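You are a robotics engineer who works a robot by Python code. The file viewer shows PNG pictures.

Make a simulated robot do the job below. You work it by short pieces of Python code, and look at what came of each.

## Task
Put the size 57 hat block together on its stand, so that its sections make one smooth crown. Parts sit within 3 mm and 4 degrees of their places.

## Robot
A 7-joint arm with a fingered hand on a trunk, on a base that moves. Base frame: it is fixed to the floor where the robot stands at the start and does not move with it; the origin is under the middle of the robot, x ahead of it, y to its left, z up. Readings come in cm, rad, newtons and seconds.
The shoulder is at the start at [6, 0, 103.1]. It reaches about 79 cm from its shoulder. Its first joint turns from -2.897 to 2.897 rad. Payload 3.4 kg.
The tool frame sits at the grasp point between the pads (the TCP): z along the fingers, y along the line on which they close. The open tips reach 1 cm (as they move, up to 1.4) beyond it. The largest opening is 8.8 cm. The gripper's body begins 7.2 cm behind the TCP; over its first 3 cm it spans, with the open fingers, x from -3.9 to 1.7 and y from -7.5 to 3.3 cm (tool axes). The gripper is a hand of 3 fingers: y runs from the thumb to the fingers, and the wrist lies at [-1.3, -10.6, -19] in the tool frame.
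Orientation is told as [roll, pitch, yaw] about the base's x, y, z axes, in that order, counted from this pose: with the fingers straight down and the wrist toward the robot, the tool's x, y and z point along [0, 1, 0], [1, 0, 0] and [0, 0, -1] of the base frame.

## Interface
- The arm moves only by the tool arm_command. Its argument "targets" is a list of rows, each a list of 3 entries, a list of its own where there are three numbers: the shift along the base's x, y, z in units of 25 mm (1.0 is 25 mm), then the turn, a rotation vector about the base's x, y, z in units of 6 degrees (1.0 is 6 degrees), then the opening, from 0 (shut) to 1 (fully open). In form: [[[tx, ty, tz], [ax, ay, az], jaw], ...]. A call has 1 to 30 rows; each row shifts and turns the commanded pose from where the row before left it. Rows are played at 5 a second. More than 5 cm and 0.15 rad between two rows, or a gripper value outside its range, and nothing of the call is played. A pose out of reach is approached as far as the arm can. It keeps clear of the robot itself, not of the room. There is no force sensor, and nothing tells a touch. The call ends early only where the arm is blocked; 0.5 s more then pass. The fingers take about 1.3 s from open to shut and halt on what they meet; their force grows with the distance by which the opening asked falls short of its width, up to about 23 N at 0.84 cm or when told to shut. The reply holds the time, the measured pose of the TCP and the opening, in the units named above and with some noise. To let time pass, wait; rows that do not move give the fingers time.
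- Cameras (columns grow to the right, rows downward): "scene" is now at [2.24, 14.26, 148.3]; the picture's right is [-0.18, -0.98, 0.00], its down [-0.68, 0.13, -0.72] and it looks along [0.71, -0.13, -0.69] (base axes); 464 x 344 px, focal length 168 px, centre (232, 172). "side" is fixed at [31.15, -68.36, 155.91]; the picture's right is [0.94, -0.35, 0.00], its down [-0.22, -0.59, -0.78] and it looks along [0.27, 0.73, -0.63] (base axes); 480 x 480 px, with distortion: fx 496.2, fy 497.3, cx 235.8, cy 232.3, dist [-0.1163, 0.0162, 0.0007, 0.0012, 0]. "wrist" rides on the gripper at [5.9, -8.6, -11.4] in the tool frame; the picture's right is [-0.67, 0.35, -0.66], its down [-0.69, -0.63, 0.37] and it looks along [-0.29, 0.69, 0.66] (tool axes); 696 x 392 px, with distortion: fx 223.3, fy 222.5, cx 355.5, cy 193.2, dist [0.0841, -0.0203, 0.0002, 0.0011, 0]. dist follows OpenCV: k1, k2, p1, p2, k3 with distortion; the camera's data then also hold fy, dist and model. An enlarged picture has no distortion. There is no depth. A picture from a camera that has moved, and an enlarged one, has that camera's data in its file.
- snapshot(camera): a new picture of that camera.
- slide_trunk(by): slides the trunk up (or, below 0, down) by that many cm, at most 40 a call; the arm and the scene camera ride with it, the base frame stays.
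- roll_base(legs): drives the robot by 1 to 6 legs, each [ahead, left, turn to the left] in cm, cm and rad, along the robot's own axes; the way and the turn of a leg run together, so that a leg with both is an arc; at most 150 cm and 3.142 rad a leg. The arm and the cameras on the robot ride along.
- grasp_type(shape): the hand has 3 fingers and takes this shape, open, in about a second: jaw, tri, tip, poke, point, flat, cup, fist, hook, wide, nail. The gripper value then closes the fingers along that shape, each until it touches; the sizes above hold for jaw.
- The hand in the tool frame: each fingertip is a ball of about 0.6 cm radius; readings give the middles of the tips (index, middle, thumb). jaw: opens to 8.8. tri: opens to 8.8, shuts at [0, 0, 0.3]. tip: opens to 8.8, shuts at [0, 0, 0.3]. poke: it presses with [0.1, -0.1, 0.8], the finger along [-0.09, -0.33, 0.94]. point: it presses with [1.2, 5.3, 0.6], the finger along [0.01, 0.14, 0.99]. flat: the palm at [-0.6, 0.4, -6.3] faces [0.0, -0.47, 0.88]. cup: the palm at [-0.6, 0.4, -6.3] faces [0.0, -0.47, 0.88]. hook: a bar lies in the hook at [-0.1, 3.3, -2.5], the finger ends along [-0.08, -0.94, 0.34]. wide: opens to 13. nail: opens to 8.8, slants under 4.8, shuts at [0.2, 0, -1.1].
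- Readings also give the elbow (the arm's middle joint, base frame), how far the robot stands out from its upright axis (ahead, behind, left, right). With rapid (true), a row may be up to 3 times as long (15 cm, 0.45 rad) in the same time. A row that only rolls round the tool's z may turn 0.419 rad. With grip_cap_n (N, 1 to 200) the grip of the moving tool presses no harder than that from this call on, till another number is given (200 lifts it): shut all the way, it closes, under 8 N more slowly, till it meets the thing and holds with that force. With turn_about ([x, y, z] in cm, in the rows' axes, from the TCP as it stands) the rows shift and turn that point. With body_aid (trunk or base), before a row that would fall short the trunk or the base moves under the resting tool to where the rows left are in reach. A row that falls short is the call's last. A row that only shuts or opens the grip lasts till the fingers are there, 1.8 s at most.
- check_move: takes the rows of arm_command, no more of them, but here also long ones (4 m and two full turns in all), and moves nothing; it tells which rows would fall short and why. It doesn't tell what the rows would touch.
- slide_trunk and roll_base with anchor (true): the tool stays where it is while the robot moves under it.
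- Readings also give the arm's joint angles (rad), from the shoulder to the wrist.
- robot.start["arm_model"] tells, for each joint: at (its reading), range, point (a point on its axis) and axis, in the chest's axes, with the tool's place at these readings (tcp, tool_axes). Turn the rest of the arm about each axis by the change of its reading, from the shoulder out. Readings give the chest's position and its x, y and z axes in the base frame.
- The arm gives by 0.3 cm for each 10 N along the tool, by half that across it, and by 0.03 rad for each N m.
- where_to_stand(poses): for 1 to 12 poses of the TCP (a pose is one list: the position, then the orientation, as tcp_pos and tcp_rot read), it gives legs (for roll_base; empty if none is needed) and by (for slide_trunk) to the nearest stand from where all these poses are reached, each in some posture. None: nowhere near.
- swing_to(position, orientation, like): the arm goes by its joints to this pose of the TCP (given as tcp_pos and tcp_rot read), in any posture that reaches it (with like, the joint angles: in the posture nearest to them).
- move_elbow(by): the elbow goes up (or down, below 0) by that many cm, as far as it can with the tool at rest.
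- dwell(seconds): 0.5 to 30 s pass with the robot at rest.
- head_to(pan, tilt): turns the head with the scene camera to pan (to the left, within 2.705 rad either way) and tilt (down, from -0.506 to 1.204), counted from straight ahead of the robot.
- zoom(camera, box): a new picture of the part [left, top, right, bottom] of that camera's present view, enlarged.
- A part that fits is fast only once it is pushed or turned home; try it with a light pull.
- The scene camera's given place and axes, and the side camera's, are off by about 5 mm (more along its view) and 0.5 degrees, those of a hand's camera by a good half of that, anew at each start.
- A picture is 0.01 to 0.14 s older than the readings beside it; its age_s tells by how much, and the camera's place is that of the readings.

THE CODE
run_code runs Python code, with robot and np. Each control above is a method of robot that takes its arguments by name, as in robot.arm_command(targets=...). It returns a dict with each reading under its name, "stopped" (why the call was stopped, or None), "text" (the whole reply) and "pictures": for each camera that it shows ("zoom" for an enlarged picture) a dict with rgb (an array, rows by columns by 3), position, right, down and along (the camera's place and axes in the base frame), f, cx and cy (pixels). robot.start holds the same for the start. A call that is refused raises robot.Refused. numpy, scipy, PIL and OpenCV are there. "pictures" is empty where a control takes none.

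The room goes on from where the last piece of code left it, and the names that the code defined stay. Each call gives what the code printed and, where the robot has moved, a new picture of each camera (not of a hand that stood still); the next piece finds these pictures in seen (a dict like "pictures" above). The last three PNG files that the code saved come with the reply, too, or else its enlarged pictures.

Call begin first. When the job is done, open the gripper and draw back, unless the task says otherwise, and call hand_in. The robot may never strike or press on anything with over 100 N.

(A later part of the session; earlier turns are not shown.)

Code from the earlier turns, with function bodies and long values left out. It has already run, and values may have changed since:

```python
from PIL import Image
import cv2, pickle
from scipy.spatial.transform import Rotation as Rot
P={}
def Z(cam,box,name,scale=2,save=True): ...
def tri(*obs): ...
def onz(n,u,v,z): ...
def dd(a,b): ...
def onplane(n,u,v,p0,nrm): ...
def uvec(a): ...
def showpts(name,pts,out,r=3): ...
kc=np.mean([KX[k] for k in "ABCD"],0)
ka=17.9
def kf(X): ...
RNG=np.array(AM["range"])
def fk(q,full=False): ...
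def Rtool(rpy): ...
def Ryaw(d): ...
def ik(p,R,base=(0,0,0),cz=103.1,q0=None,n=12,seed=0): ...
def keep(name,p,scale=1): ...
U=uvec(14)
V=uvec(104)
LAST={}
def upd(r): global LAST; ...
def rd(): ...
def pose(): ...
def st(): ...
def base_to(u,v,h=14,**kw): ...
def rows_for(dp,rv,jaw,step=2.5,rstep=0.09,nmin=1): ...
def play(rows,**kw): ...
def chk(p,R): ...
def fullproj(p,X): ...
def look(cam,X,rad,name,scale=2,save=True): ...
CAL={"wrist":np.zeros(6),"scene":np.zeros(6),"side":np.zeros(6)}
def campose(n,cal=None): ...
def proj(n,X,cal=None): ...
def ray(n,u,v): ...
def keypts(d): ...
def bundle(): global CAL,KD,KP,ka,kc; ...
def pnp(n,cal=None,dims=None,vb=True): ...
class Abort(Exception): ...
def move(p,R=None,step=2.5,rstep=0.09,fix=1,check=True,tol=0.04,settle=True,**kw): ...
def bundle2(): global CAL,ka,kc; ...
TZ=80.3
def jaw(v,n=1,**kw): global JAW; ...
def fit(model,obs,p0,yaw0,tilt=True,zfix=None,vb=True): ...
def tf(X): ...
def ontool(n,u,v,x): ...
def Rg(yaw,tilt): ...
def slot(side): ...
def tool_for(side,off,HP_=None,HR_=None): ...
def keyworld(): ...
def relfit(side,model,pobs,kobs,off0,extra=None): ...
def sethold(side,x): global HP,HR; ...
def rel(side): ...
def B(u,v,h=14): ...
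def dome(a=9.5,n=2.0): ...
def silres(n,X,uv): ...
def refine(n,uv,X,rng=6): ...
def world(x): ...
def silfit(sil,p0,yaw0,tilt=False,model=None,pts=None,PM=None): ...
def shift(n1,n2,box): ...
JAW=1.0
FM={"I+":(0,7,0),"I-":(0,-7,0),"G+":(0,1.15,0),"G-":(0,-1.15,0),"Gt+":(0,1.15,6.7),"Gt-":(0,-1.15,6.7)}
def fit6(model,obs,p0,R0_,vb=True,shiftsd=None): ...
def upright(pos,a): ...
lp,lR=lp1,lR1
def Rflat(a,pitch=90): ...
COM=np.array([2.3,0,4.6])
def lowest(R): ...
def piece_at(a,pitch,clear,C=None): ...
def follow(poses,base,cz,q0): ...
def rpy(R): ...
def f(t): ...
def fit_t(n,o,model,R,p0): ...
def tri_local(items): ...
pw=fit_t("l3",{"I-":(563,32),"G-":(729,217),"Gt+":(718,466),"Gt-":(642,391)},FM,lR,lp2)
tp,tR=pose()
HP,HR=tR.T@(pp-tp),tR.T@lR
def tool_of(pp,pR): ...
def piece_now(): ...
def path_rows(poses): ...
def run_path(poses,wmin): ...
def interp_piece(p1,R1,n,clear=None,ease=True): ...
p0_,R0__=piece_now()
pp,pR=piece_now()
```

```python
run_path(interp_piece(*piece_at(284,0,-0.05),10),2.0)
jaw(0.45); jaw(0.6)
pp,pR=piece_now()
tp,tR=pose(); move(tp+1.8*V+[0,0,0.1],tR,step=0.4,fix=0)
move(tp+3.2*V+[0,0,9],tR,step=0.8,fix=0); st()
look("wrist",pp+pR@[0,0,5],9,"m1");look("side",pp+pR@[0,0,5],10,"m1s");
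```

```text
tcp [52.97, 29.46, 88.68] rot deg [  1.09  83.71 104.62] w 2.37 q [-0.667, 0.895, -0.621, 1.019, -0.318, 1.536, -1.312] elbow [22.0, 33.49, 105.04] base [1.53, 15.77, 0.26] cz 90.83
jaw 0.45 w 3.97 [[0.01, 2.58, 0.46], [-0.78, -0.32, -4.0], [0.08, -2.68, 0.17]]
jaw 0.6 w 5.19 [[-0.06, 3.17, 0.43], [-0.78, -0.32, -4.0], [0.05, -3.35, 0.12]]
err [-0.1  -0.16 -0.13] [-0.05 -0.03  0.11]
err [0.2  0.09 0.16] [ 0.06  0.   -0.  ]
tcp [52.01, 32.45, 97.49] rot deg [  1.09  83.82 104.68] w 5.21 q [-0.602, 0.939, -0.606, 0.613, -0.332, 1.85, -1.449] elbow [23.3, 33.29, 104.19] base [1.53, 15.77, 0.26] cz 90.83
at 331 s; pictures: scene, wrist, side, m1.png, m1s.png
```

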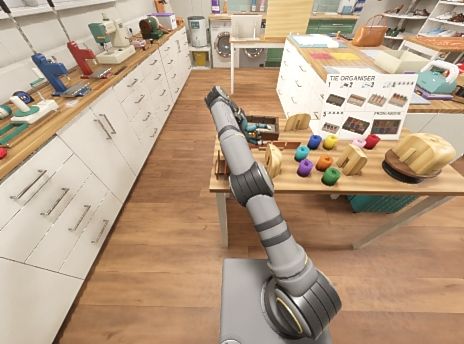

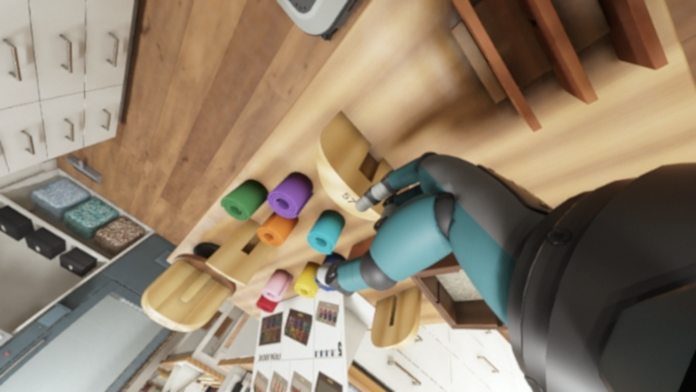

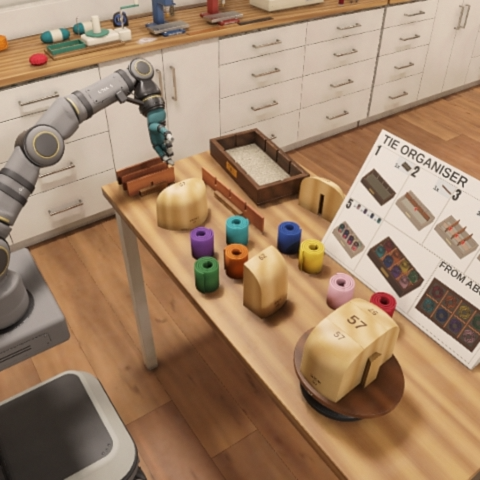

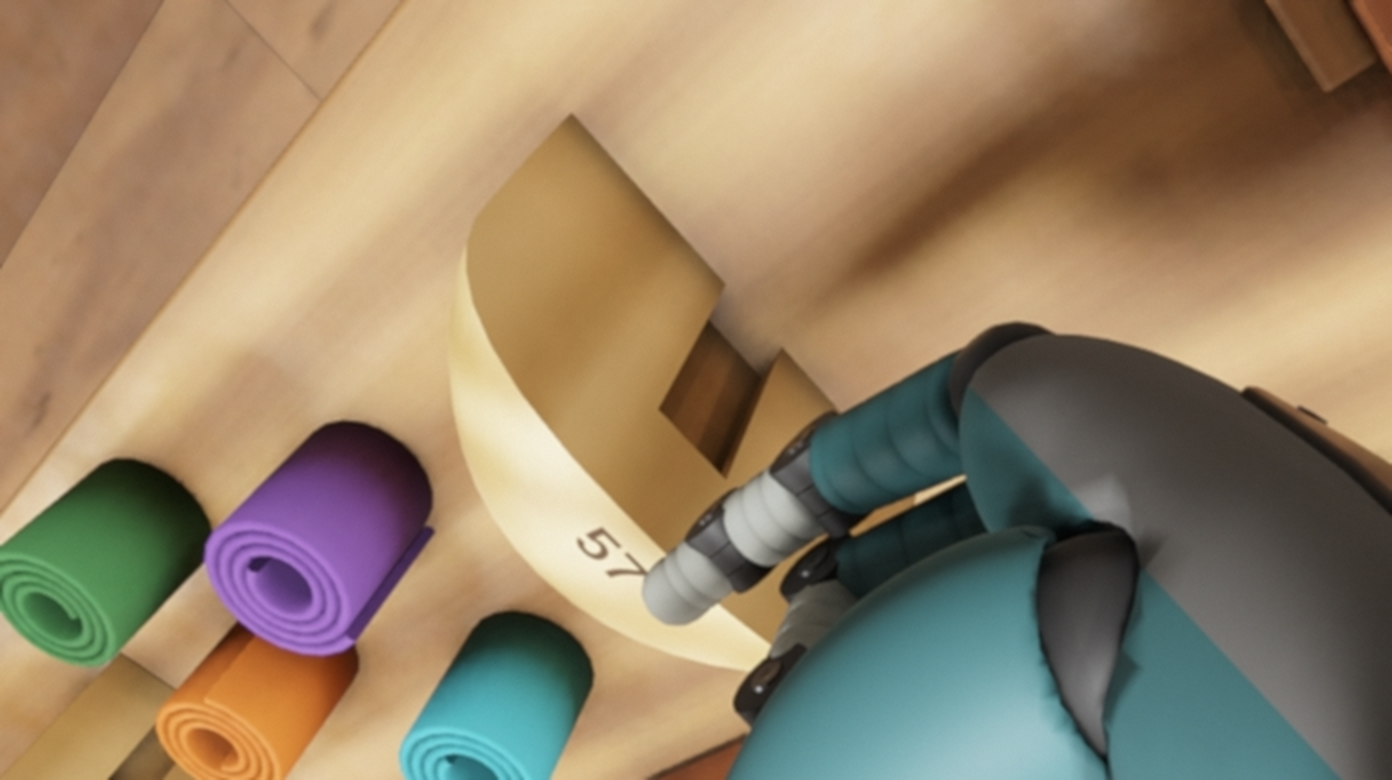

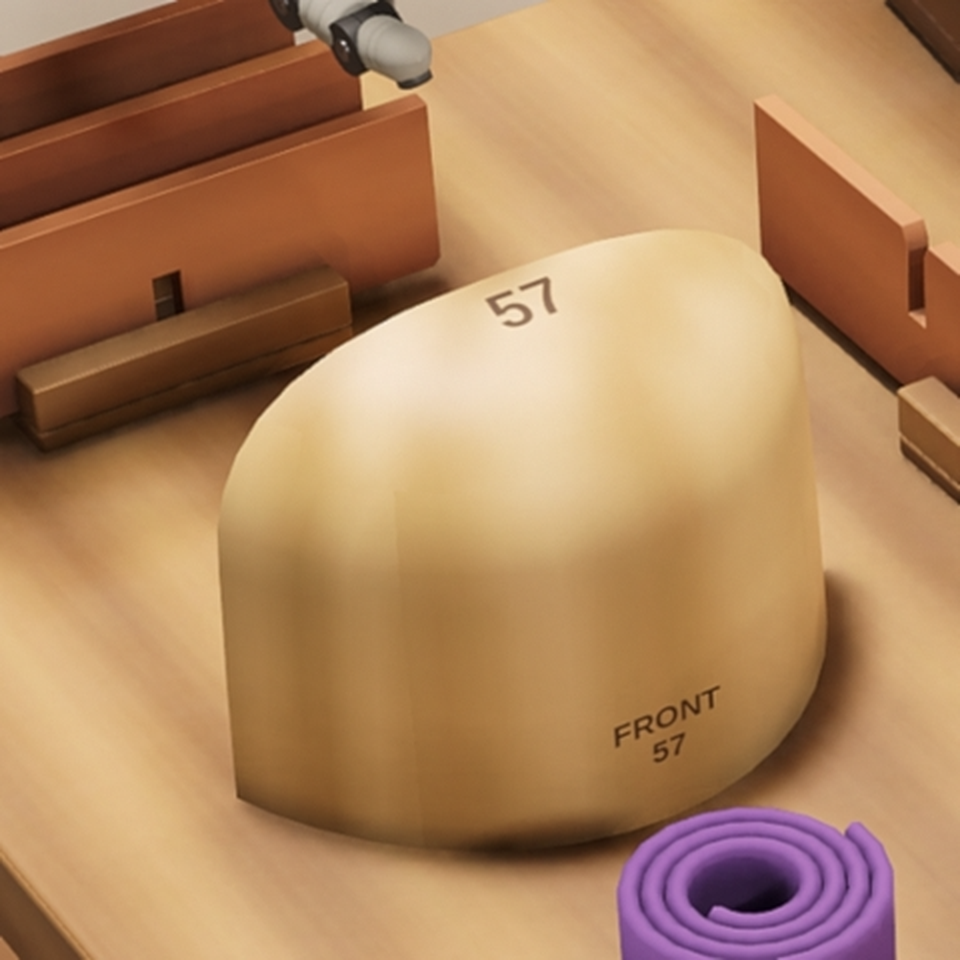

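```python
fp,fR=fit(FM,{"m1":{"I-":(571,114),"G-":(724,286),"G+":(782,348),"Gt-":(658,410),"Gt+":(724,476)}},pp,284,tilt=False)
fa=np.degrees(np.arctan2(fR[1,0],fR[0,0]))%360; print(fp@U,fp@V,fa)
ZB=0.35
def endgrip(p,R,h,tilt,thumb_out=True,d=2.7):
    a=np.degrees(np.arctan2(R[1,0],R[0,0]))
    return p+R@[d,0,h]-[0,0,ZB],Rg(a-180 if thumb_out else a,tilt)
gp,gR=endgrip(fp,fR,6.8,-10)
sp,sR=slot("front")
path=[(gp,gR),(gp+[0,0,14],gR),(60*U-10*V+[0,0,101],gR),(60*U-30*V+[0,0,105],gR),endgrip(sp+sR@[2,0,12],sR,6.8,-10),endgrip(sp+sR@[0,0,3.5],sR,6.8,-10)]
for b,cz in [((14,-30),103),((16,-35),103),((16,-35),109),((16,-40),103),((16,-35),97)]:
    o=follow(path,B(*b),cz,[0,0.7,0.8,1.5,0,0.8,-1.2]); mg=np.minimum(o[:,:7]-RNG[:,0],RNG[:,1]-o[:,:7]).min(1)
    print(b,cz,"margins",mg,"err",o[:,7].max().round(2),"j6",o[:,5])
```

```text
fit ['m1'] [53.03 30.24 80.  ] yaw,tiltX,tiltY [285.2   0.   -0. ] rms 0.045
58.76895468421557 16.517362586784113 285.20344417649454
(14, -30) 103 margins [1.01 1.06 0.95 0.51 0.   0.23] err 0.71 j6 [0.57 0.85 1.04 1.5  2.01 1.77]
(16, -35) 103 margins [0.97 0.92 0.9  0.58 0.13 0.38] err 0.0 j6 [0.56 0.85 0.95 1.43 1.88 1.63]
(16, -35) 109 margins [0.84 1.04 0.81 0.78 0.3  0.52] err 0.0 j6 [0.48 0.71 0.77 1.23 1.71 1.48]
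(16, -40) 103 margins [0.74 0.38 0.99 0.66 0.24 0.47] err 0.0 j6 [0.68 1.04 0.88 1.35 1.77 1.53]
(16, -35) 97 margins [1.06 0.7  0.87 0.39 0.   0.28] err 0.04 j6 [0.66 1.03 1.14 1.61 2.01 1.72]
at 331 s; pictures: none, as the robot has not moved
```

```python
CAL["wrist"][:3]+=0.35*np.array([-0.66,0.37,0.66]); CAL["side"][:3]+=np.array([0,0.27,0.22]); CAL["scene"][:3]+=np.array([0,0.25,0.24])
kc=kc-[0,0,0.35]; TZ=80.0; ZB=0.0
fp,fR=fit(FM,{"m1":{"I-":(571,114),"G-":(724,286),"G+":(782,348),"Gt-":(658,410),"Gt+":(724,476)}},pp,284,tilt=False)
tp,tR=pose()
move(56*U+16*V+[0,0,102],Rg(104,50),fix=0)
move(54*U+14*V+[0,0,104],Rg(80,0),fix=0); st()
upd(robot.slide_trunk(by=18)); st()
r=upd(robot.grasp_type(shape="jaw")); JAW=1.0
base_to(15.5,-37); st()
upd(robot.head_to(pan=0.25,tilt=0.85))
gp,gR=endgrip(fp,fR,6.6,-10)
chk(gp+[0,0,14],gR)
```

```text
fit ['m1'] [53.11 29.9  79.96] yaw,tiltX,tiltY [285.2   0.   -0. ] rms 0.045
err [-0.06  0.05  0.11] [ 0.14 -0.23 -0.03]
err [-0.19  0.01 -0.14] [ 0.1   0.22 -0.1 ]
tcp [49.2, 26.64, 104.14] rot deg [-0.23  0.06 80.1 ] w 5.21 q [0.079, 0.328, -0.302, 1.086, 0.742, 1.658, -1.407] elbow [18.57, 18.59, 114.45] base [1.53, 15.77, 0.26] cz 90.83
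tcp [49.16, 26.5, 122.07] rot deg [-0.34  0.06 80.16] w 5.21 q [0.033, 0.332, -0.368, 1.093, 0.763, 1.662, -1.421] elbow [18.56, 18.5, 132.5] base [1.53, 15.77, 0.26] cz 108.98
base u,v,h 14.965238681533165 -35.752418536439514 14.2666490987575
tcp [70.82, -20.88, 122.2] rot deg [-0.23  0.29 79.7 ] w 8.23 q [0.033, 0.332, -0.368, 1.087, 0.764, 1.665, -1.417] elbow [40.43, -28.61, 132.53] base [23.17, -31.07, 0.249] cz 108.94
every row is in reach
fingertips at the last pose, as now bent (base frame): [[52.2, 31.9, 101.2], [53.5, 32.4, 101.1], [55.2, 22.6, 99.5]]
at 345 s; pictures: scene, wrist, side
```

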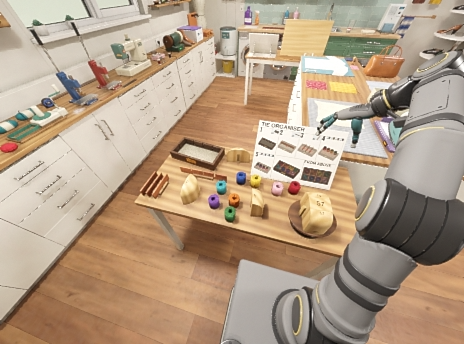

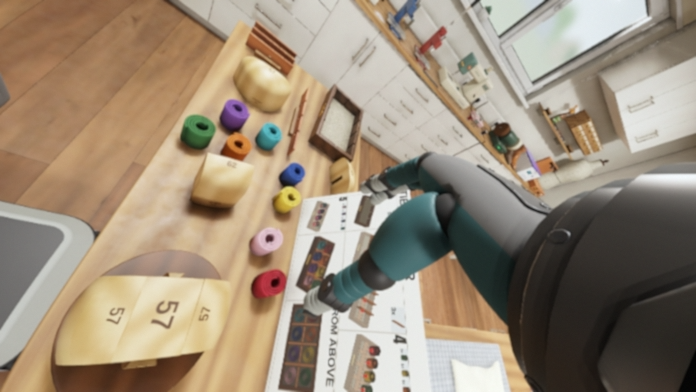

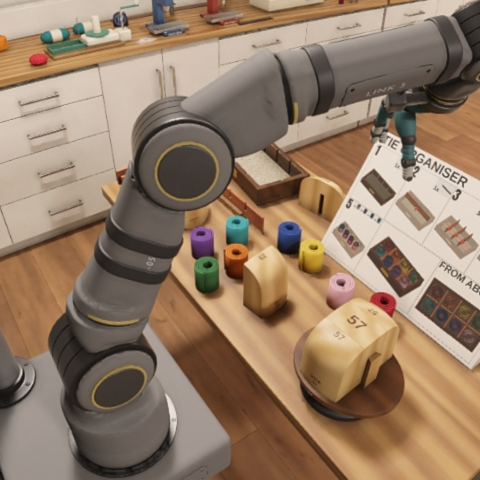

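```python
move(gp+[0,0,16],gR,fix=0); st()
move(gp+[0,0,7],gR,fix=0); st()
path=[(gp,gR),(gp+[0,0,14],gR),(60*U-10*V+[0,0,101],gR),(60*U-30*V+[0,0,105],gR),endgrip(sp+sR@[2,0,12],sR,6.6,-10),endgrip(sp+sR@[0,0,3.5],sR,6.6,-10)]
sp,sR=slot("front")
print(robot.check_move(targets=path_rows(path))["text"])
look("wrist",fp+fR@[2,0,5],9,"n1");look("scene",fp+fR@[2,0,6],10,"n1c");
```

```text
err [-0.32 -0.07  0.05] [-0.2   0.18 -0.01]
tcp [54.14, 27.37, 102.51] rot deg [ -0.23 -10.14 105.25] w 8.23 q [-0.7, 0.878, 0.049, 0.915, 0.74, 0.895, -1.21] elbow [41.53, -11.9, 122.73] base [23.16, -31.05, 0.249] cz 108.95
err [ 0.17  0.15 -0.2 ] [ 0.09 -0.21  0.08]
tcp [53.65, 27.15, 93.76] rot deg [  0.23  -9.97 105.08] w 8.23 q [-0.654, 0.977, 0.134, 1.037, 0.796, 0.728, -1.388] elbow [43.12, -11.06, 120.76] base [23.16, -31.05, 0.249] cz 108.95
every row is in reach
fingertips at the last pose, as now bent (base frame): [[66.7, -28.9, 97.0], [68.0, -28.4, 96.9], [70.2, -38.0, 95.4]]
at 353 s; pictures: scene, wrist, side, n1.png, n1c.png
```

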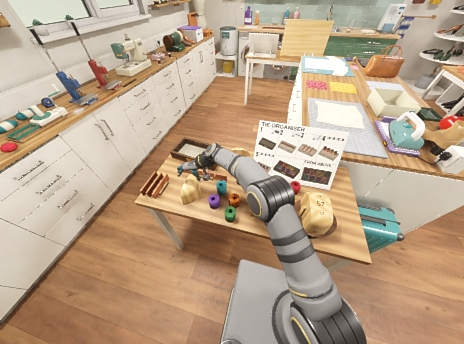

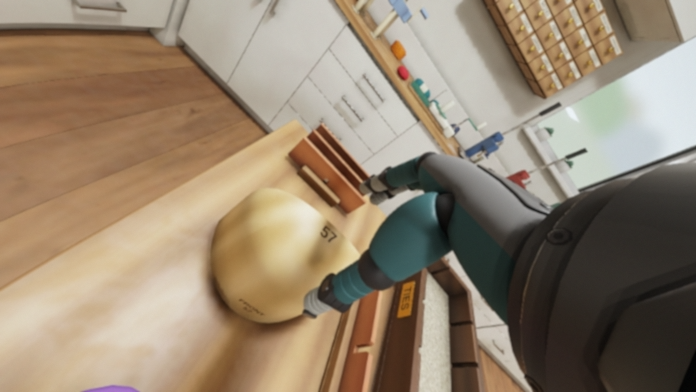

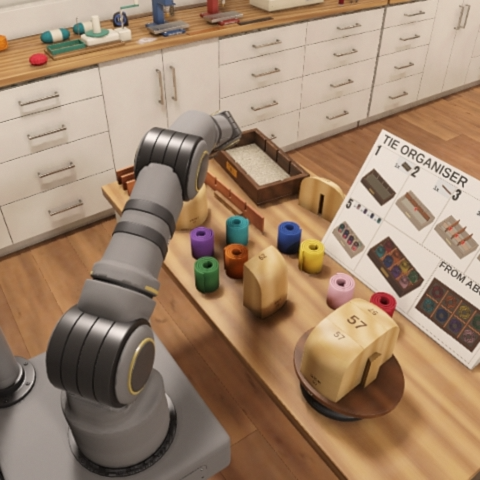

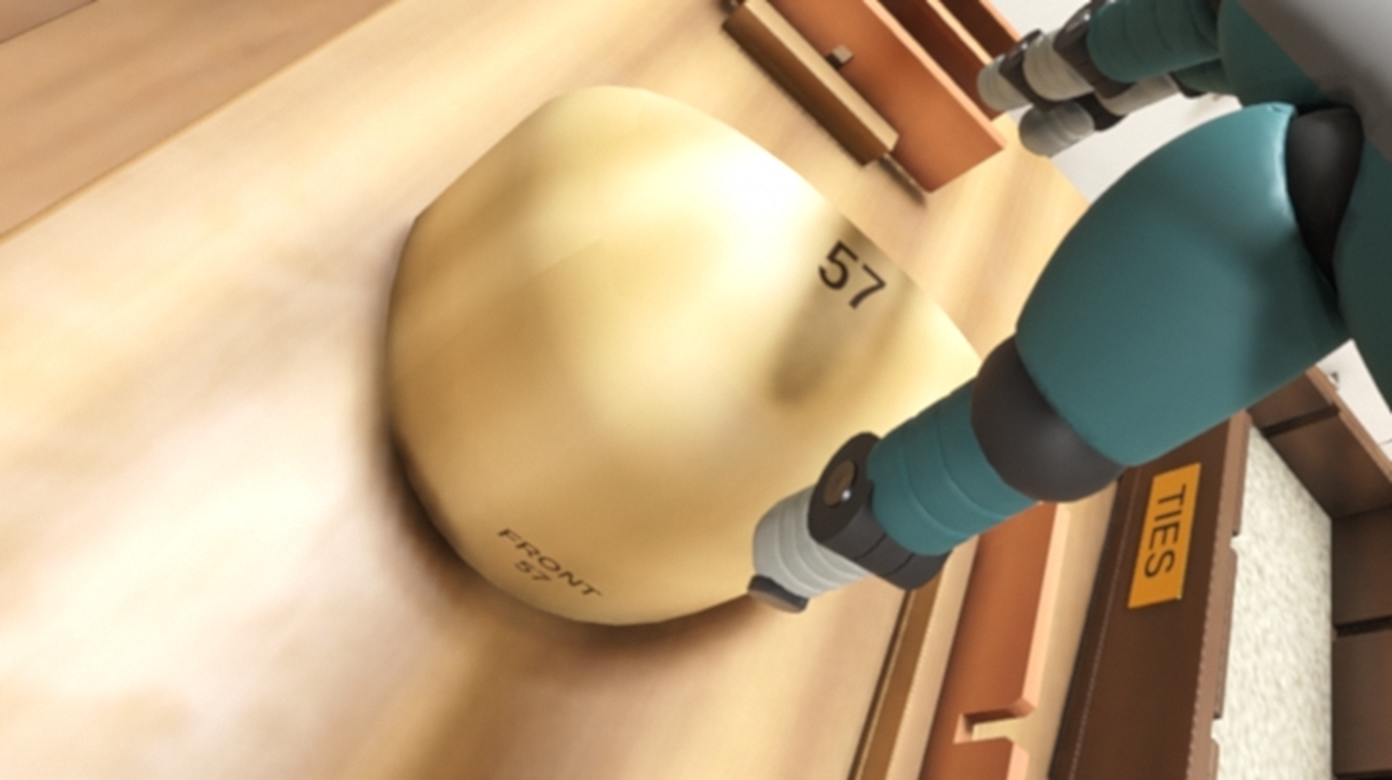

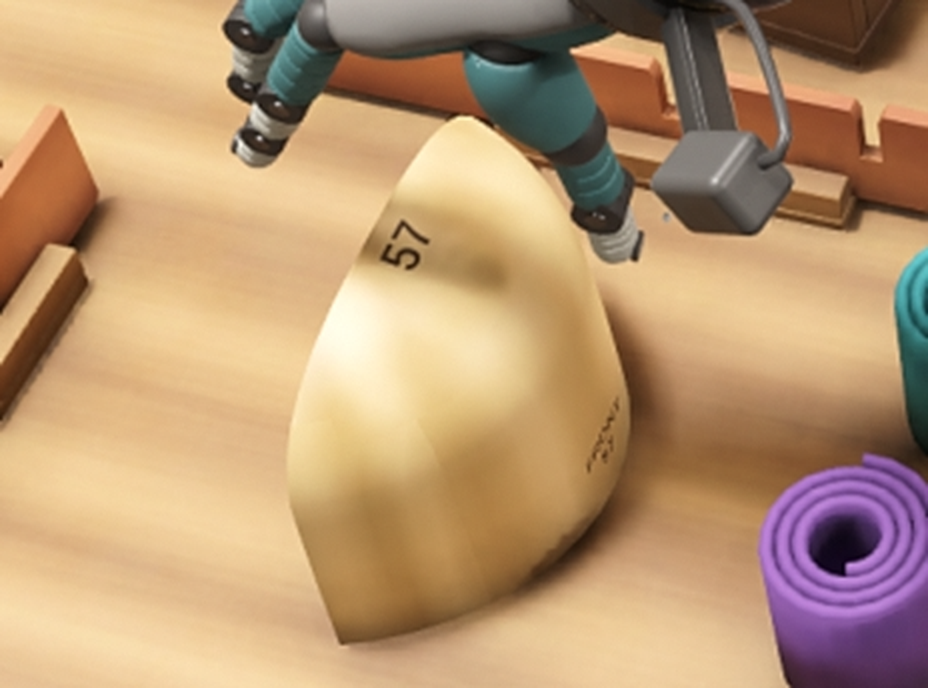

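```python
pp,pR=silfit({"n1":[(605,85),(660,97),(720,126),(790,172),(860,231),(920,290),(965,340),(730,602),(680,617),(620,626),(560,616),(500,591),(450,547),(412,480),(391,400),(390,330),(400,265),(415,219),(470,165),(540,108),(570,91)]},fp,fa)
tp,tR=pose(); print("tcp in piece frame",pR.T@(tp-pp)); q=P["n1"]; print(q["R"].T@(q["position"]-q["tcp"]))
fp2,fR2=pp,pR
gp,gR=endgrip(fp2,fR2,6.75,-10)
move(gp,gR,step=0.7); st()
jaw(0.76)
look("wrist",fp+fR@[2,0,5],9,"n2");look("scene",fp+fR@[2,0,6],8,"n2c");
```

```text
n1 [-0.02 -0.02 -0.03  0.03  0.02 -0.01 -0.06  0.03  0.02  0.02 -0.01 -0.01 -0.01 -0.01 -0.2  -0.01  0.02  0.04  0.02  0.03  0.01]
silfit [53.07 29.86 80.14] [285.04   0.     0.  ]
tcp in piece frame [ 2.76 -0.14 13.62]
[  5.72  -8.6  -11.3 ]
  fix [-0.02 -0.    0.15] [ 0.12 -0.32 -0.1 ]
err [-0.05 -0.12  0.04] [-0.08  0.21 -0.11]
tcp [53.82, 27.37, 86.85] rot deg [ -0.23 -10.03 105.2 ] w 8.0 q [-0.646, 1.126, 0.155, 1.007, 0.869, 0.646, -1.531] elbow [44.07, -9.89, 117.12] base [23.16, -31.05, 0.249] cz 109.0
jaw 0.76 w 6.81 [[0.52, 3.71, 0.41], [-0.88, 4.33, 0.38], [0.07, -3.57, 0.34]]
at 360 s; pictures: scene, wrist, side, n2.png, n2c.png
```

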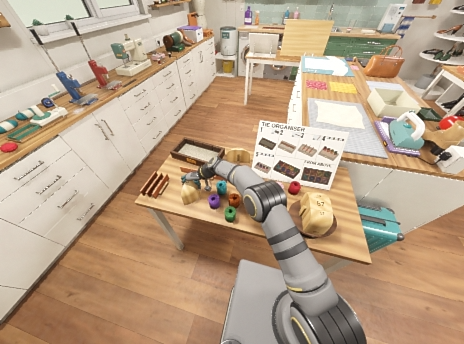

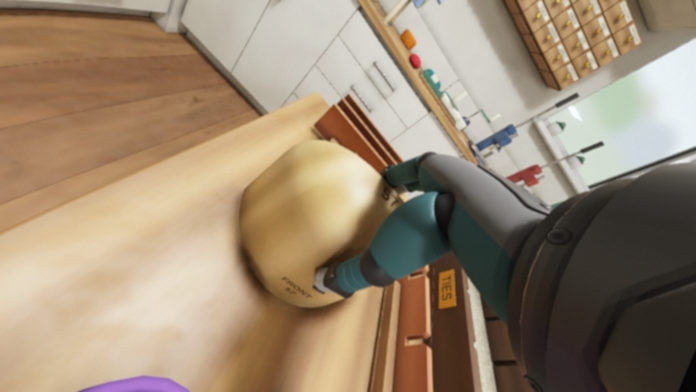

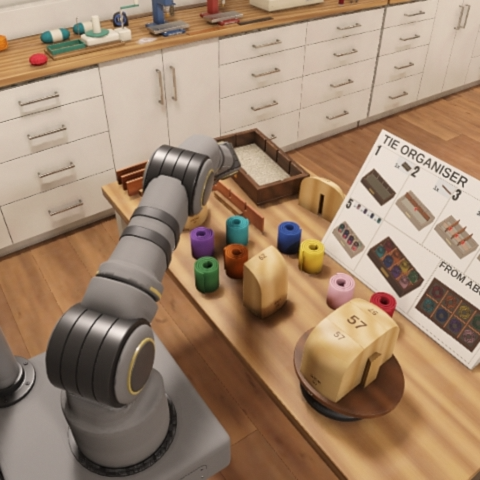

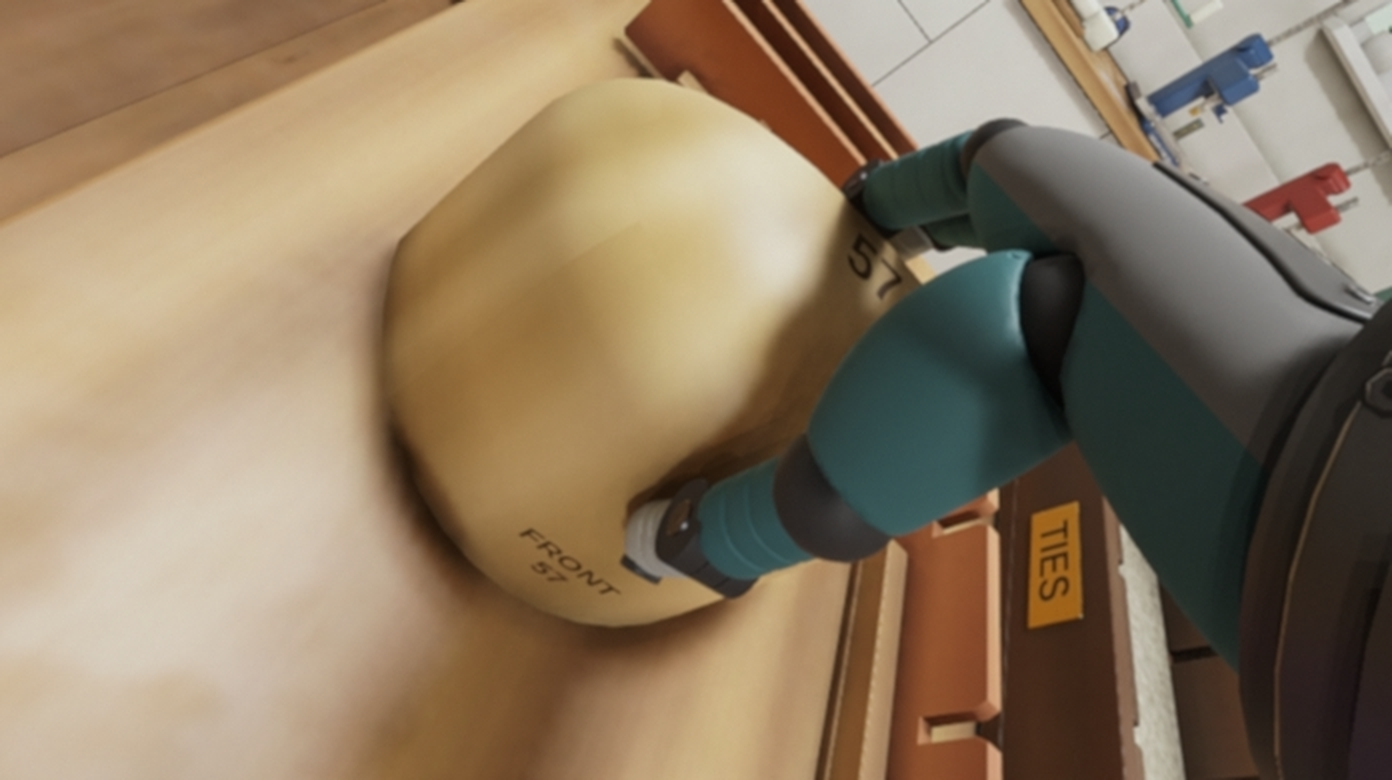

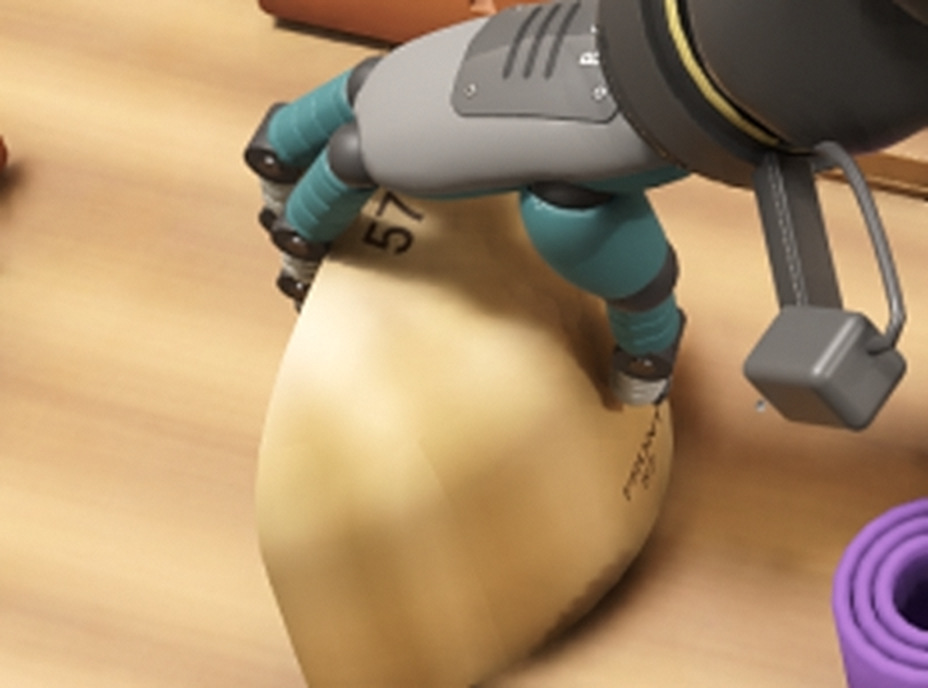

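```python
rd(); print(LAST["fingertips"],LAST["gripper_width"])
pp,pR=silfit({"n2":[(640,78),(700,92),(750,115),(800,155),(835,188),(700,609),(660,623),(610,627),(560,616),(510,590),(460,549),(415,480),(392,410),(387,340),(392,280),(400,241),(470,177),(540,115),(590,86)]},fp2,fa)
tp,tR=pose(); print("tcp in piece frame",pR.T@(tp-pp)); q=P["n2"]; print(q["R"].T@(q["position"]-q["tcp"]))
for t in LAST["fingertips"]: print(pR.T@(tp+tR@np.array(t)-pp))
jaw(0.2,grip_cap_n=4); st()
tp,tR=pose()
for t in LAST["fingertips"]: print(pR.T@(tp+tR@np.array(t)-pp))
look("scene",fp+fR@[2,0,6],8,"n3c");
```

```text
[[0.46, 4.11, 0.43], [-0.93, 4.04, 0.47], [-0.04, -4.02, 0.29]] 6.95
n2 [-0.04  0.01 -0.04 -0.02  0.02  0.03  0.01  0.02 -0.01 -0.01 -0.02 -0.02  0.03 -0.23 -0.01  0.03  0.02  0.02  0.01]
silfit [52.89 29.69 79.98] [287.52   0.     0.  ]
tcp in piece frame [2.49 0.18 6.87]
[  5.88  -8.68 -11.3 ]
[-1.65 -0.12  7.18]
[-1.53  1.27  7.13]
[6.39 0.06 5.88]
jaw 0.2 w 5.5 [[0.46, 3.22, 0.36], [-0.95, 3.18, 0.34], [0.03, -3.42, 0.27]]
tcp [53.8, 27.35, 86.87] rot deg [ -0.23  -9.97 105.25] w 5.5 q [-0.648, 1.124, 0.152, 1.005, 0.867, 0.646, -1.525] elbow [44.23, -10.06, 117.12] base [23.16, -31.05, 0.249] cz 109.0
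[-0.75 -0.17  7.1 ]
[-0.65  1.24  7.11]
[5.82 0.   6.04]
at 362 s; pictures: scene, wrist, side, n3c.png
```

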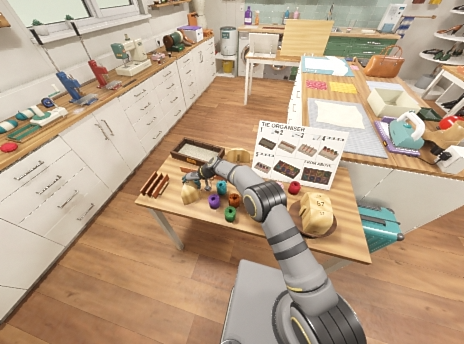

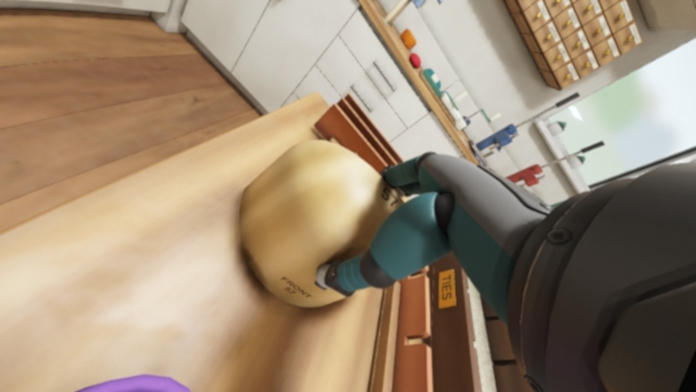

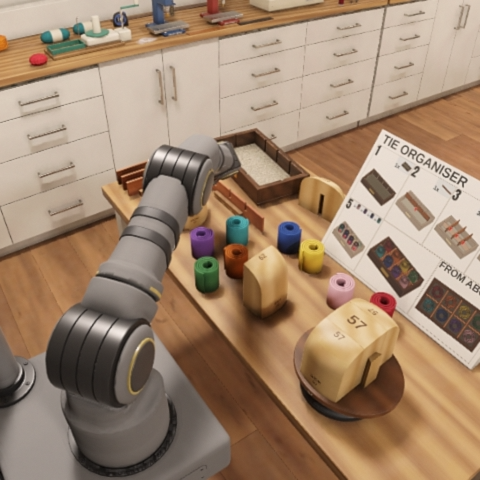

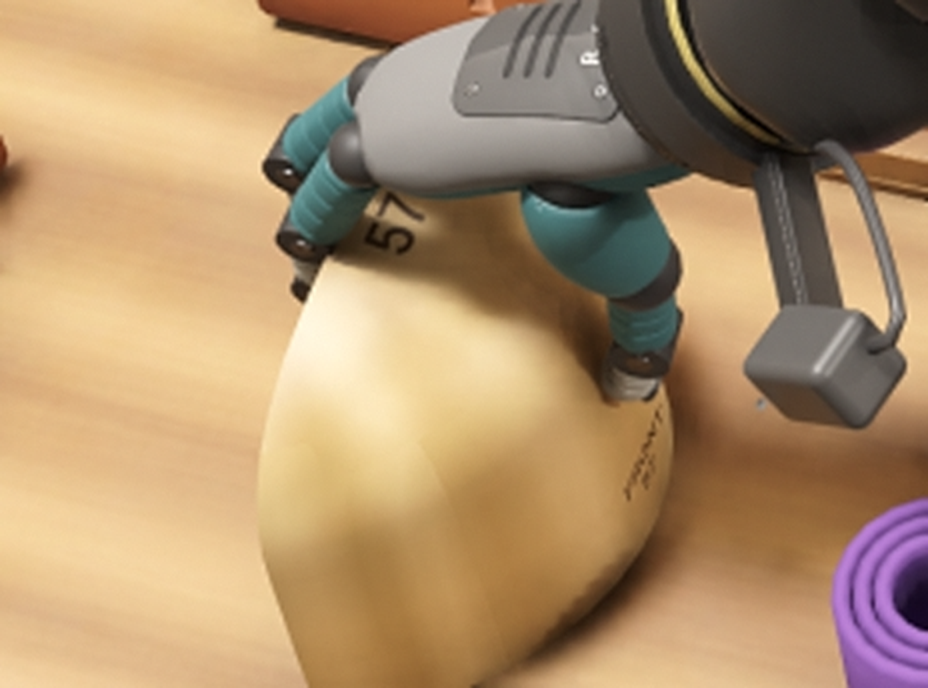

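```python
jaw(0.0,grip_cap_n=20); st()
def wpic(name):
    q=Z("wrist",[200,120,460,330],name,scale=2,save=False); return q
wpic("t0")
tp0,tR0=pose()
move(tp0+[0,0,1.0],tR0,step=0.2,fix=0); print(LAST["gripper_width"],LAST["fingertips"]); wpic("t1")
def cmpw(a,b):
    A=cv2.cvtColor(P[a]["rgb"],cv2.COLOR_RGB2GRAY).astype(np.float32); Bm=cv2.cvtColor(P[b]["rgb"],cv2.COLOR_RGB2GRAY).astype(np.float32)
    A-=cv2.GaussianBlur(A,(0,0),4); Bm-=cv2.GaussianBlur(Bm,(0,0),4); out=[]
    for (l,t,r_,bt) in BOXES:
        m=cv2.matchTemplate(Bm[max(0,t-25):bt+25,max(0,l-25):r_+25],A[t:bt,l:r_],cv2.TM_CCOEFF_NORMED); _,mx,_,loc=cv2.minMaxLoc(m)
        out.append((loc[0]-min(25,l),loc[1]-min(25,t),round(mx,2)))
    return out
for k in range(3):
    rows=[]
    for i in range(3): rows+=[[[0,0,0.6],[0,0,0],0.0],[[0,0,0],[0,0,0],0.0],[[0,0,-0.6],[0,0,0],0.0],[[0,0,0],[0,0,0],0.0]]
    play(rows); rd(); print(LAST["gripper_width"],LAST["fingertips"]); wpic("t%d"%(k+2))
    if LAST["gripper_width"]<4.6: break
Image.fromarray(np.vstack([P["t0"]["rgb"],P["t1"]["rgb"],P["t%d"%(k+2)]["rgb"]])).save("cmp.png")
```

```text
jaw 0.0 w 4.62 [[0.54, 2.85, 0.25], [-0.86, 2.95, 0.36], [-0.03, -3.17, 0.37]]
tcp [53.78, 27.38, 86.86] rot deg [ -0.17  -9.63 105.2 ] w 4.62 q [-0.653, 1.127, 0.147, 1.0, 0.864, 0.649, -1.518] elbow [43.9, -9.69, 117.17] base [23.16, -31.05, 0.249] cz 109.0
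err [-0.08 -0.04 -0.05] [-0.33 -0.09 -0.  ]
4.44 [[0.54, 2.85, 0.25], [-0.86, 2.95, 0.36], [-0.04, -3.1, 0.21]]
4.46 [[0.54, 2.85, 0.25], [-0.86, 2.95, 0.36], [-0.04, -3.1, 0.21]]
at 369 s; pictures: scene, wrist, side, cmp.png
```

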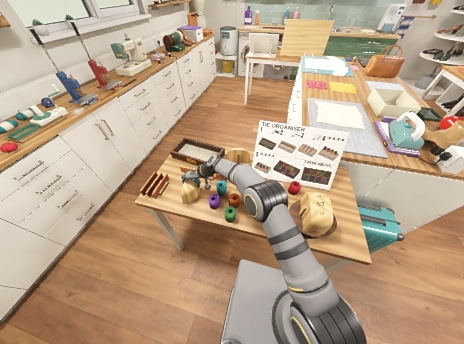

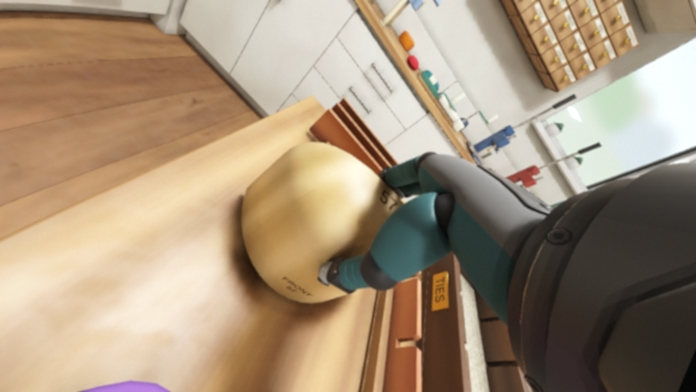

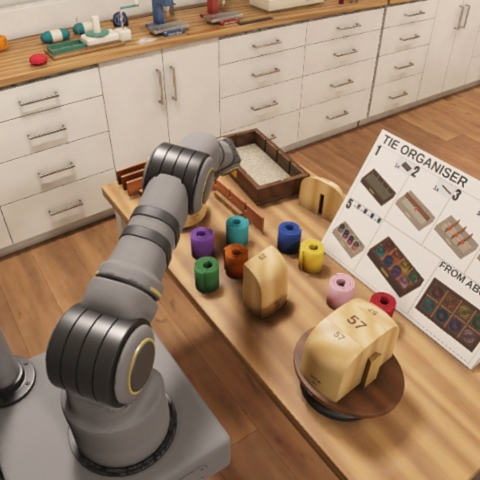

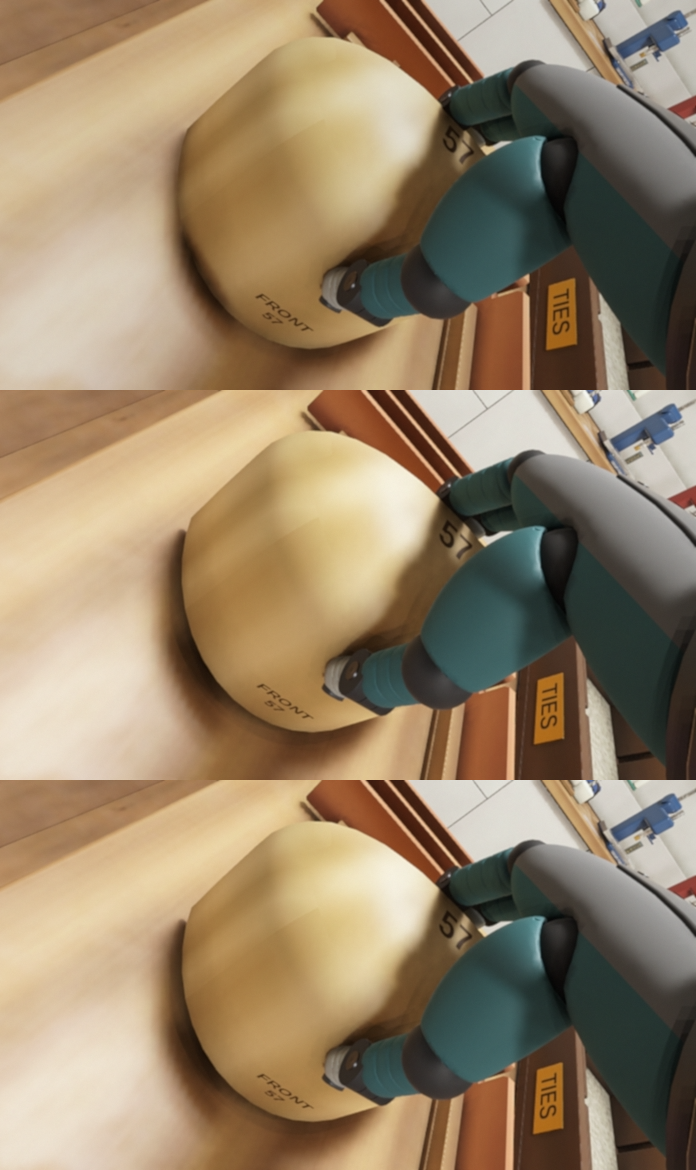

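```python
def cmpw(a,b,boxes):
    A=cv2.cvtColor(P[a]["rgb"],cv2.COLOR_RGB2GRAY).astype(np.float32); Bm=cv2.cvtColor(P[b]["rgb"],cv2.COLOR_RGB2GRAY).astype(np.float32)
    A-=cv2.GaussianBlur(A,(0,0),4); Bm-=cv2.GaussianBlur(Bm,(0,0),4); out=[]
    for (l,t,r_,bt) in boxes:
        m=cv2.matchTemplate(Bm[t-20:bt+20,l-20:r_+20],A[t:bt,l:r_],cv2.TM_CCOEFF_NORMED); m=cv2.resize(m,None,fx=5,fy=5,interpolation=cv2.INTER_CUBIC); _,mx,_,loc=cv2.minMaxLoc(m)
        out.append((round((loc[0]-2)/5-20,1),round((loc[1]-2)/5-20,1),round(mx,2)))
    return out
BX_=[(252,288,316,334),(438,132,470,166)]
print("t0",cmpw("t1","t0",BX_),"t2",cmpw("t1","t2",BX_))
def shake(vec,n=3):
    rows=[]
    for i in range(n): rows+=[[list(map(float,np.array(vec)/2.5)),[0,0,0],JAW],[[0,0,0],[0,0,0],JAW],[list(map(float,-np.array(vec)/2.5)),[0,0,0],JAW],[[0,0,0],[0,0,0],JAW]]
    play(rows); rd(); wpic("tt"); print(vec,LAST["gripper_width"],LAST["fingertips"],cmpw("t1","tt",BX_))
shake([0,0,2.0],4); shake(1.5*V,4); shake(1.5*U,4)
upd(robot.dwell(seconds=20)); wpic("tt"); print(LAST["gripper_width"],cmpw("t1","tt",BX_))
shake([0,0,2.0],4); st()
look("scene",fp+fR@[2,0,7],9,"n4c");
```

```text
t0 [(-0.8, 1.4, 0.72), (2.4, -4.4, 0.86)] t2 [(0.2, -0.2, 0.99), (-0.2, 0.4, 1.01)]
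[0, 0, 2.0] 4.45 [[0.54, 2.85, 0.25], [-0.86, 2.95, 0.36], [-0.04, -3.1, 0.21]] [(0.4, -0.2, 0.98), (-0.4, 0.8, 1.0)]
[-0.36  1.46  0.  ] 4.38 [[0.54, 2.85, 0.25], [-0.86, 2.95, 0.36], [-0.04, -3.1, 0.21]] [(-2.0, -2.2, 0.94), (0.2, 2.4, 0.98)]
[1.46 0.36 0.  ] 4.4 [[0.38, 2.86, 0.31], [-0.99, 3.02, 0.32], [-0.04, -3.09, 0.3]] [(0.0, -0.4, 0.89), (1.0, 4.6, 0.94)]
4.36 [(-3.0, -3.0, 0.91), (-0.6, 2.6, 0.98)]
[0, 0, 2.0] 4.34 [[0.5, 2.95, 0.28], [-0.96, 3.06, 0.38], [0.02, -3.06, 0.33]] [(-1.8, -2.2, 0.9), (-0.8, 3.0, 0.97)]
tcp [53.94, 27.33, 87.94] rot deg [ -0.17  -9.97 105.2 ] w 4.34 q [-0.653, 1.1, 0.14, 1.016, 0.873, 0.66, -1.515] elbow [43.98, -10.4, 117.94] base [23.16, -31.05, 0.249] cz 108.98
at 406 s; pictures: scene, wrist, side, n4c.png
```

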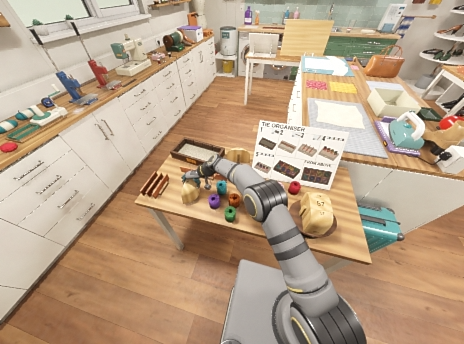

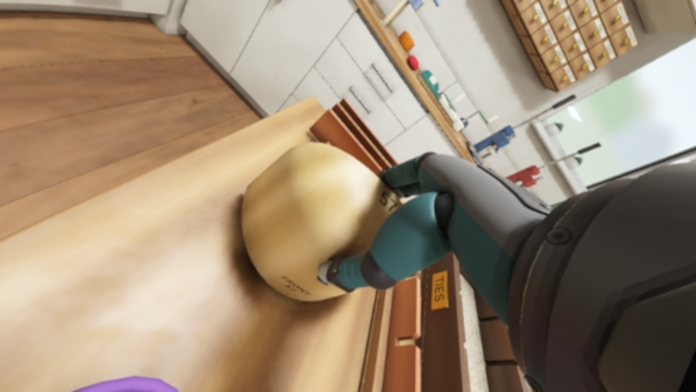

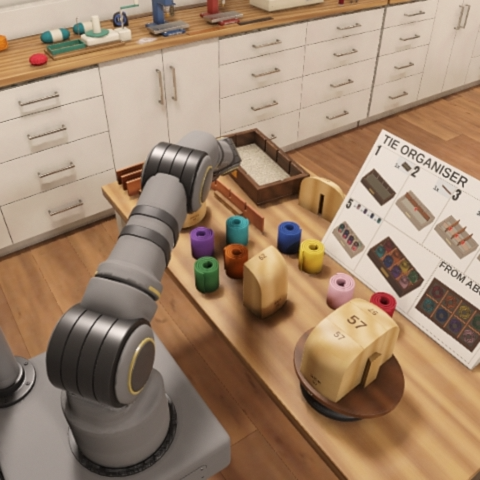

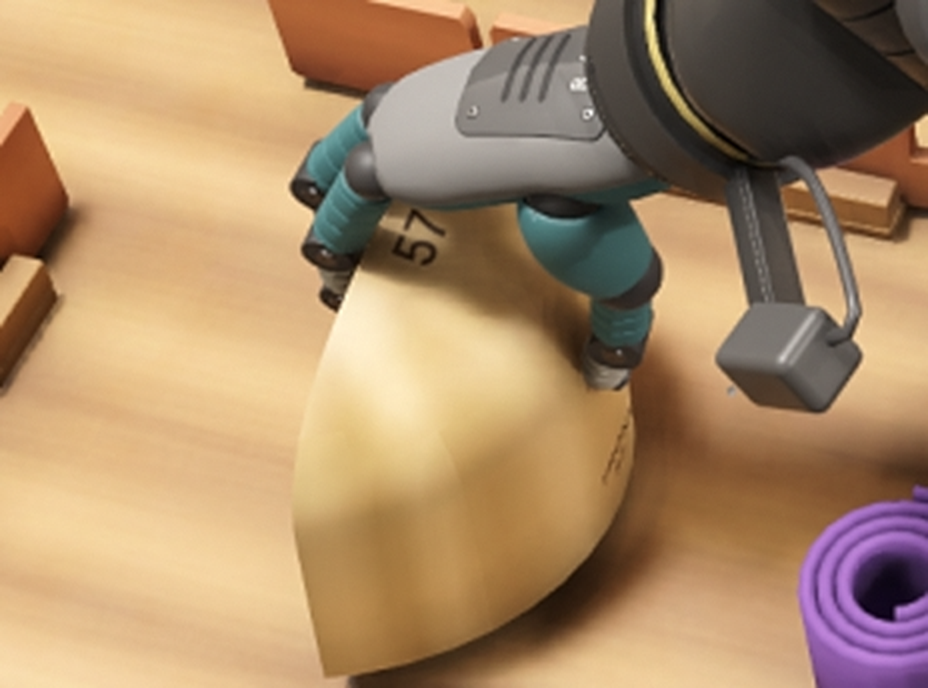

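```python
tp,tR=pose()
pR=fR2@Rot.from_euler("y",4.5,degrees=True).as_matrix(); HR=tR.T@pR; HP=-tR.T@(pR@np.array([2.7,0,6.85]))
wpic("t5")
def hold_ok(ref="t5"):
    wpic("tt"); d=cmpw(ref,"tt",BX_); print("hold",LAST["gripper_width"],d)
    if LAST["gripper_width"]<4.0 or max(abs(d[1][0]),abs(d[1][1]))>7: raise Abort("slip")
def smooth(p,R,n):
    p0,R0_=pose(); rv=Rot.from_matrix(R@R0_.T).as_rotvec(); out=[]
    for k in range(1,n+1):
        s=k/n; s=0.3*s+0.7*(3*s*s-2*s**3)
        out.append((p0+(np.array(p)-p0)*s,Rot.from_rotvec(rv*s).as_matrix()@R0_))
    run_path(out,4.0)
smooth(tp+[0,0,7],tR,10); hold_ok()
p,R=tool_for("front",[2.5,0,12.5])
smooth(59*U+2*V+[0,0,102],R,16); hold_ok()
smooth(59*U-24*V+[0,0,105.5],R,20); hold_ok()
smooth(p,R,20); hold_ok()
p,R=tool_for("front",[2.2,0,8.3]); smooth(p,R,8); hold_ok()
c=kc+4*uvec(ka-90)+[0,0,10]
look("side",c,11,"p1s");look("scene",c,11,"p1c");look("wrist",c,10,"p1w");
```

```text
tcp [53.77, 27.41, 94.83] rot deg [ -0.17  -9.97 105.2 ] w 4.34 q [-0.677, 0.963, 0.098, 1.019, 0.81, 0.749, -1.374] elbow [42.54, -10.52, 121.34] base [23.16, -31.05, 0.249] cz 108.98
hold 4.34 [(0.0, 0.0, 0.97), (0.0, 0.4, 1.0)]
tcp [56.72, 16.08, 101.99] rot deg [ -0.06  -5.21 108.23] w 4.33 q [-0.501, 0.606, 0.087, 1.347, 0.749, 0.942, -1.456] elbow [41.51, -17.64, 128.15] base [23.16, -31.05, 0.249] cz 108.98
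hold 4.33 [(0.2, -0.2, 0.6), (-0.4, 1.2, 0.99)]
tcp [63.24, -8.84, 105.54] rot deg [ -0.17  -5.67 108.63] w 4.29 q [-0.051, 0.293, -0.077, 1.698, 0.792, 1.335, -1.939] elbow [39.42, -26.7, 132.8] base [23.16, -31.05, 0.249] cz 108.93
hold 4.29 [(0.4, -0.6, 0.81), (-1.0, 2.4, 0.92)]
tcp [69.22, -36.01, 105.45] rot deg [ -0.34  -5.73 108.06] w 4.28 q [0.424, 0.634, -0.305, 1.223, 0.71, 1.85, -2.354] elbow [46.4, -33.74, 128.03] base [23.16, -31.05, 0.249] cz 108.95
hold 4.28 [(0.4, -1.2, 0.73), (-1.4, 3.4, 0.86)]
tcp [69.47, -35.44, 101.11] rot deg [ -0.29  -5.5  108.52] w 4.28 q [0.415, 0.672, -0.29, 1.302, 0.7, 1.744, -2.417] elbow [47.4, -33.86, 127.33] base [23.16, -31.05, 0.249] cz 108.95
hold 4.28 [(-1.8, -2.8, 0.77), (-0.6, 4.8, 0.82)]
at 426 s; pictures: scene, wrist, side, p1s.png, p1c.png, p1w.png
```

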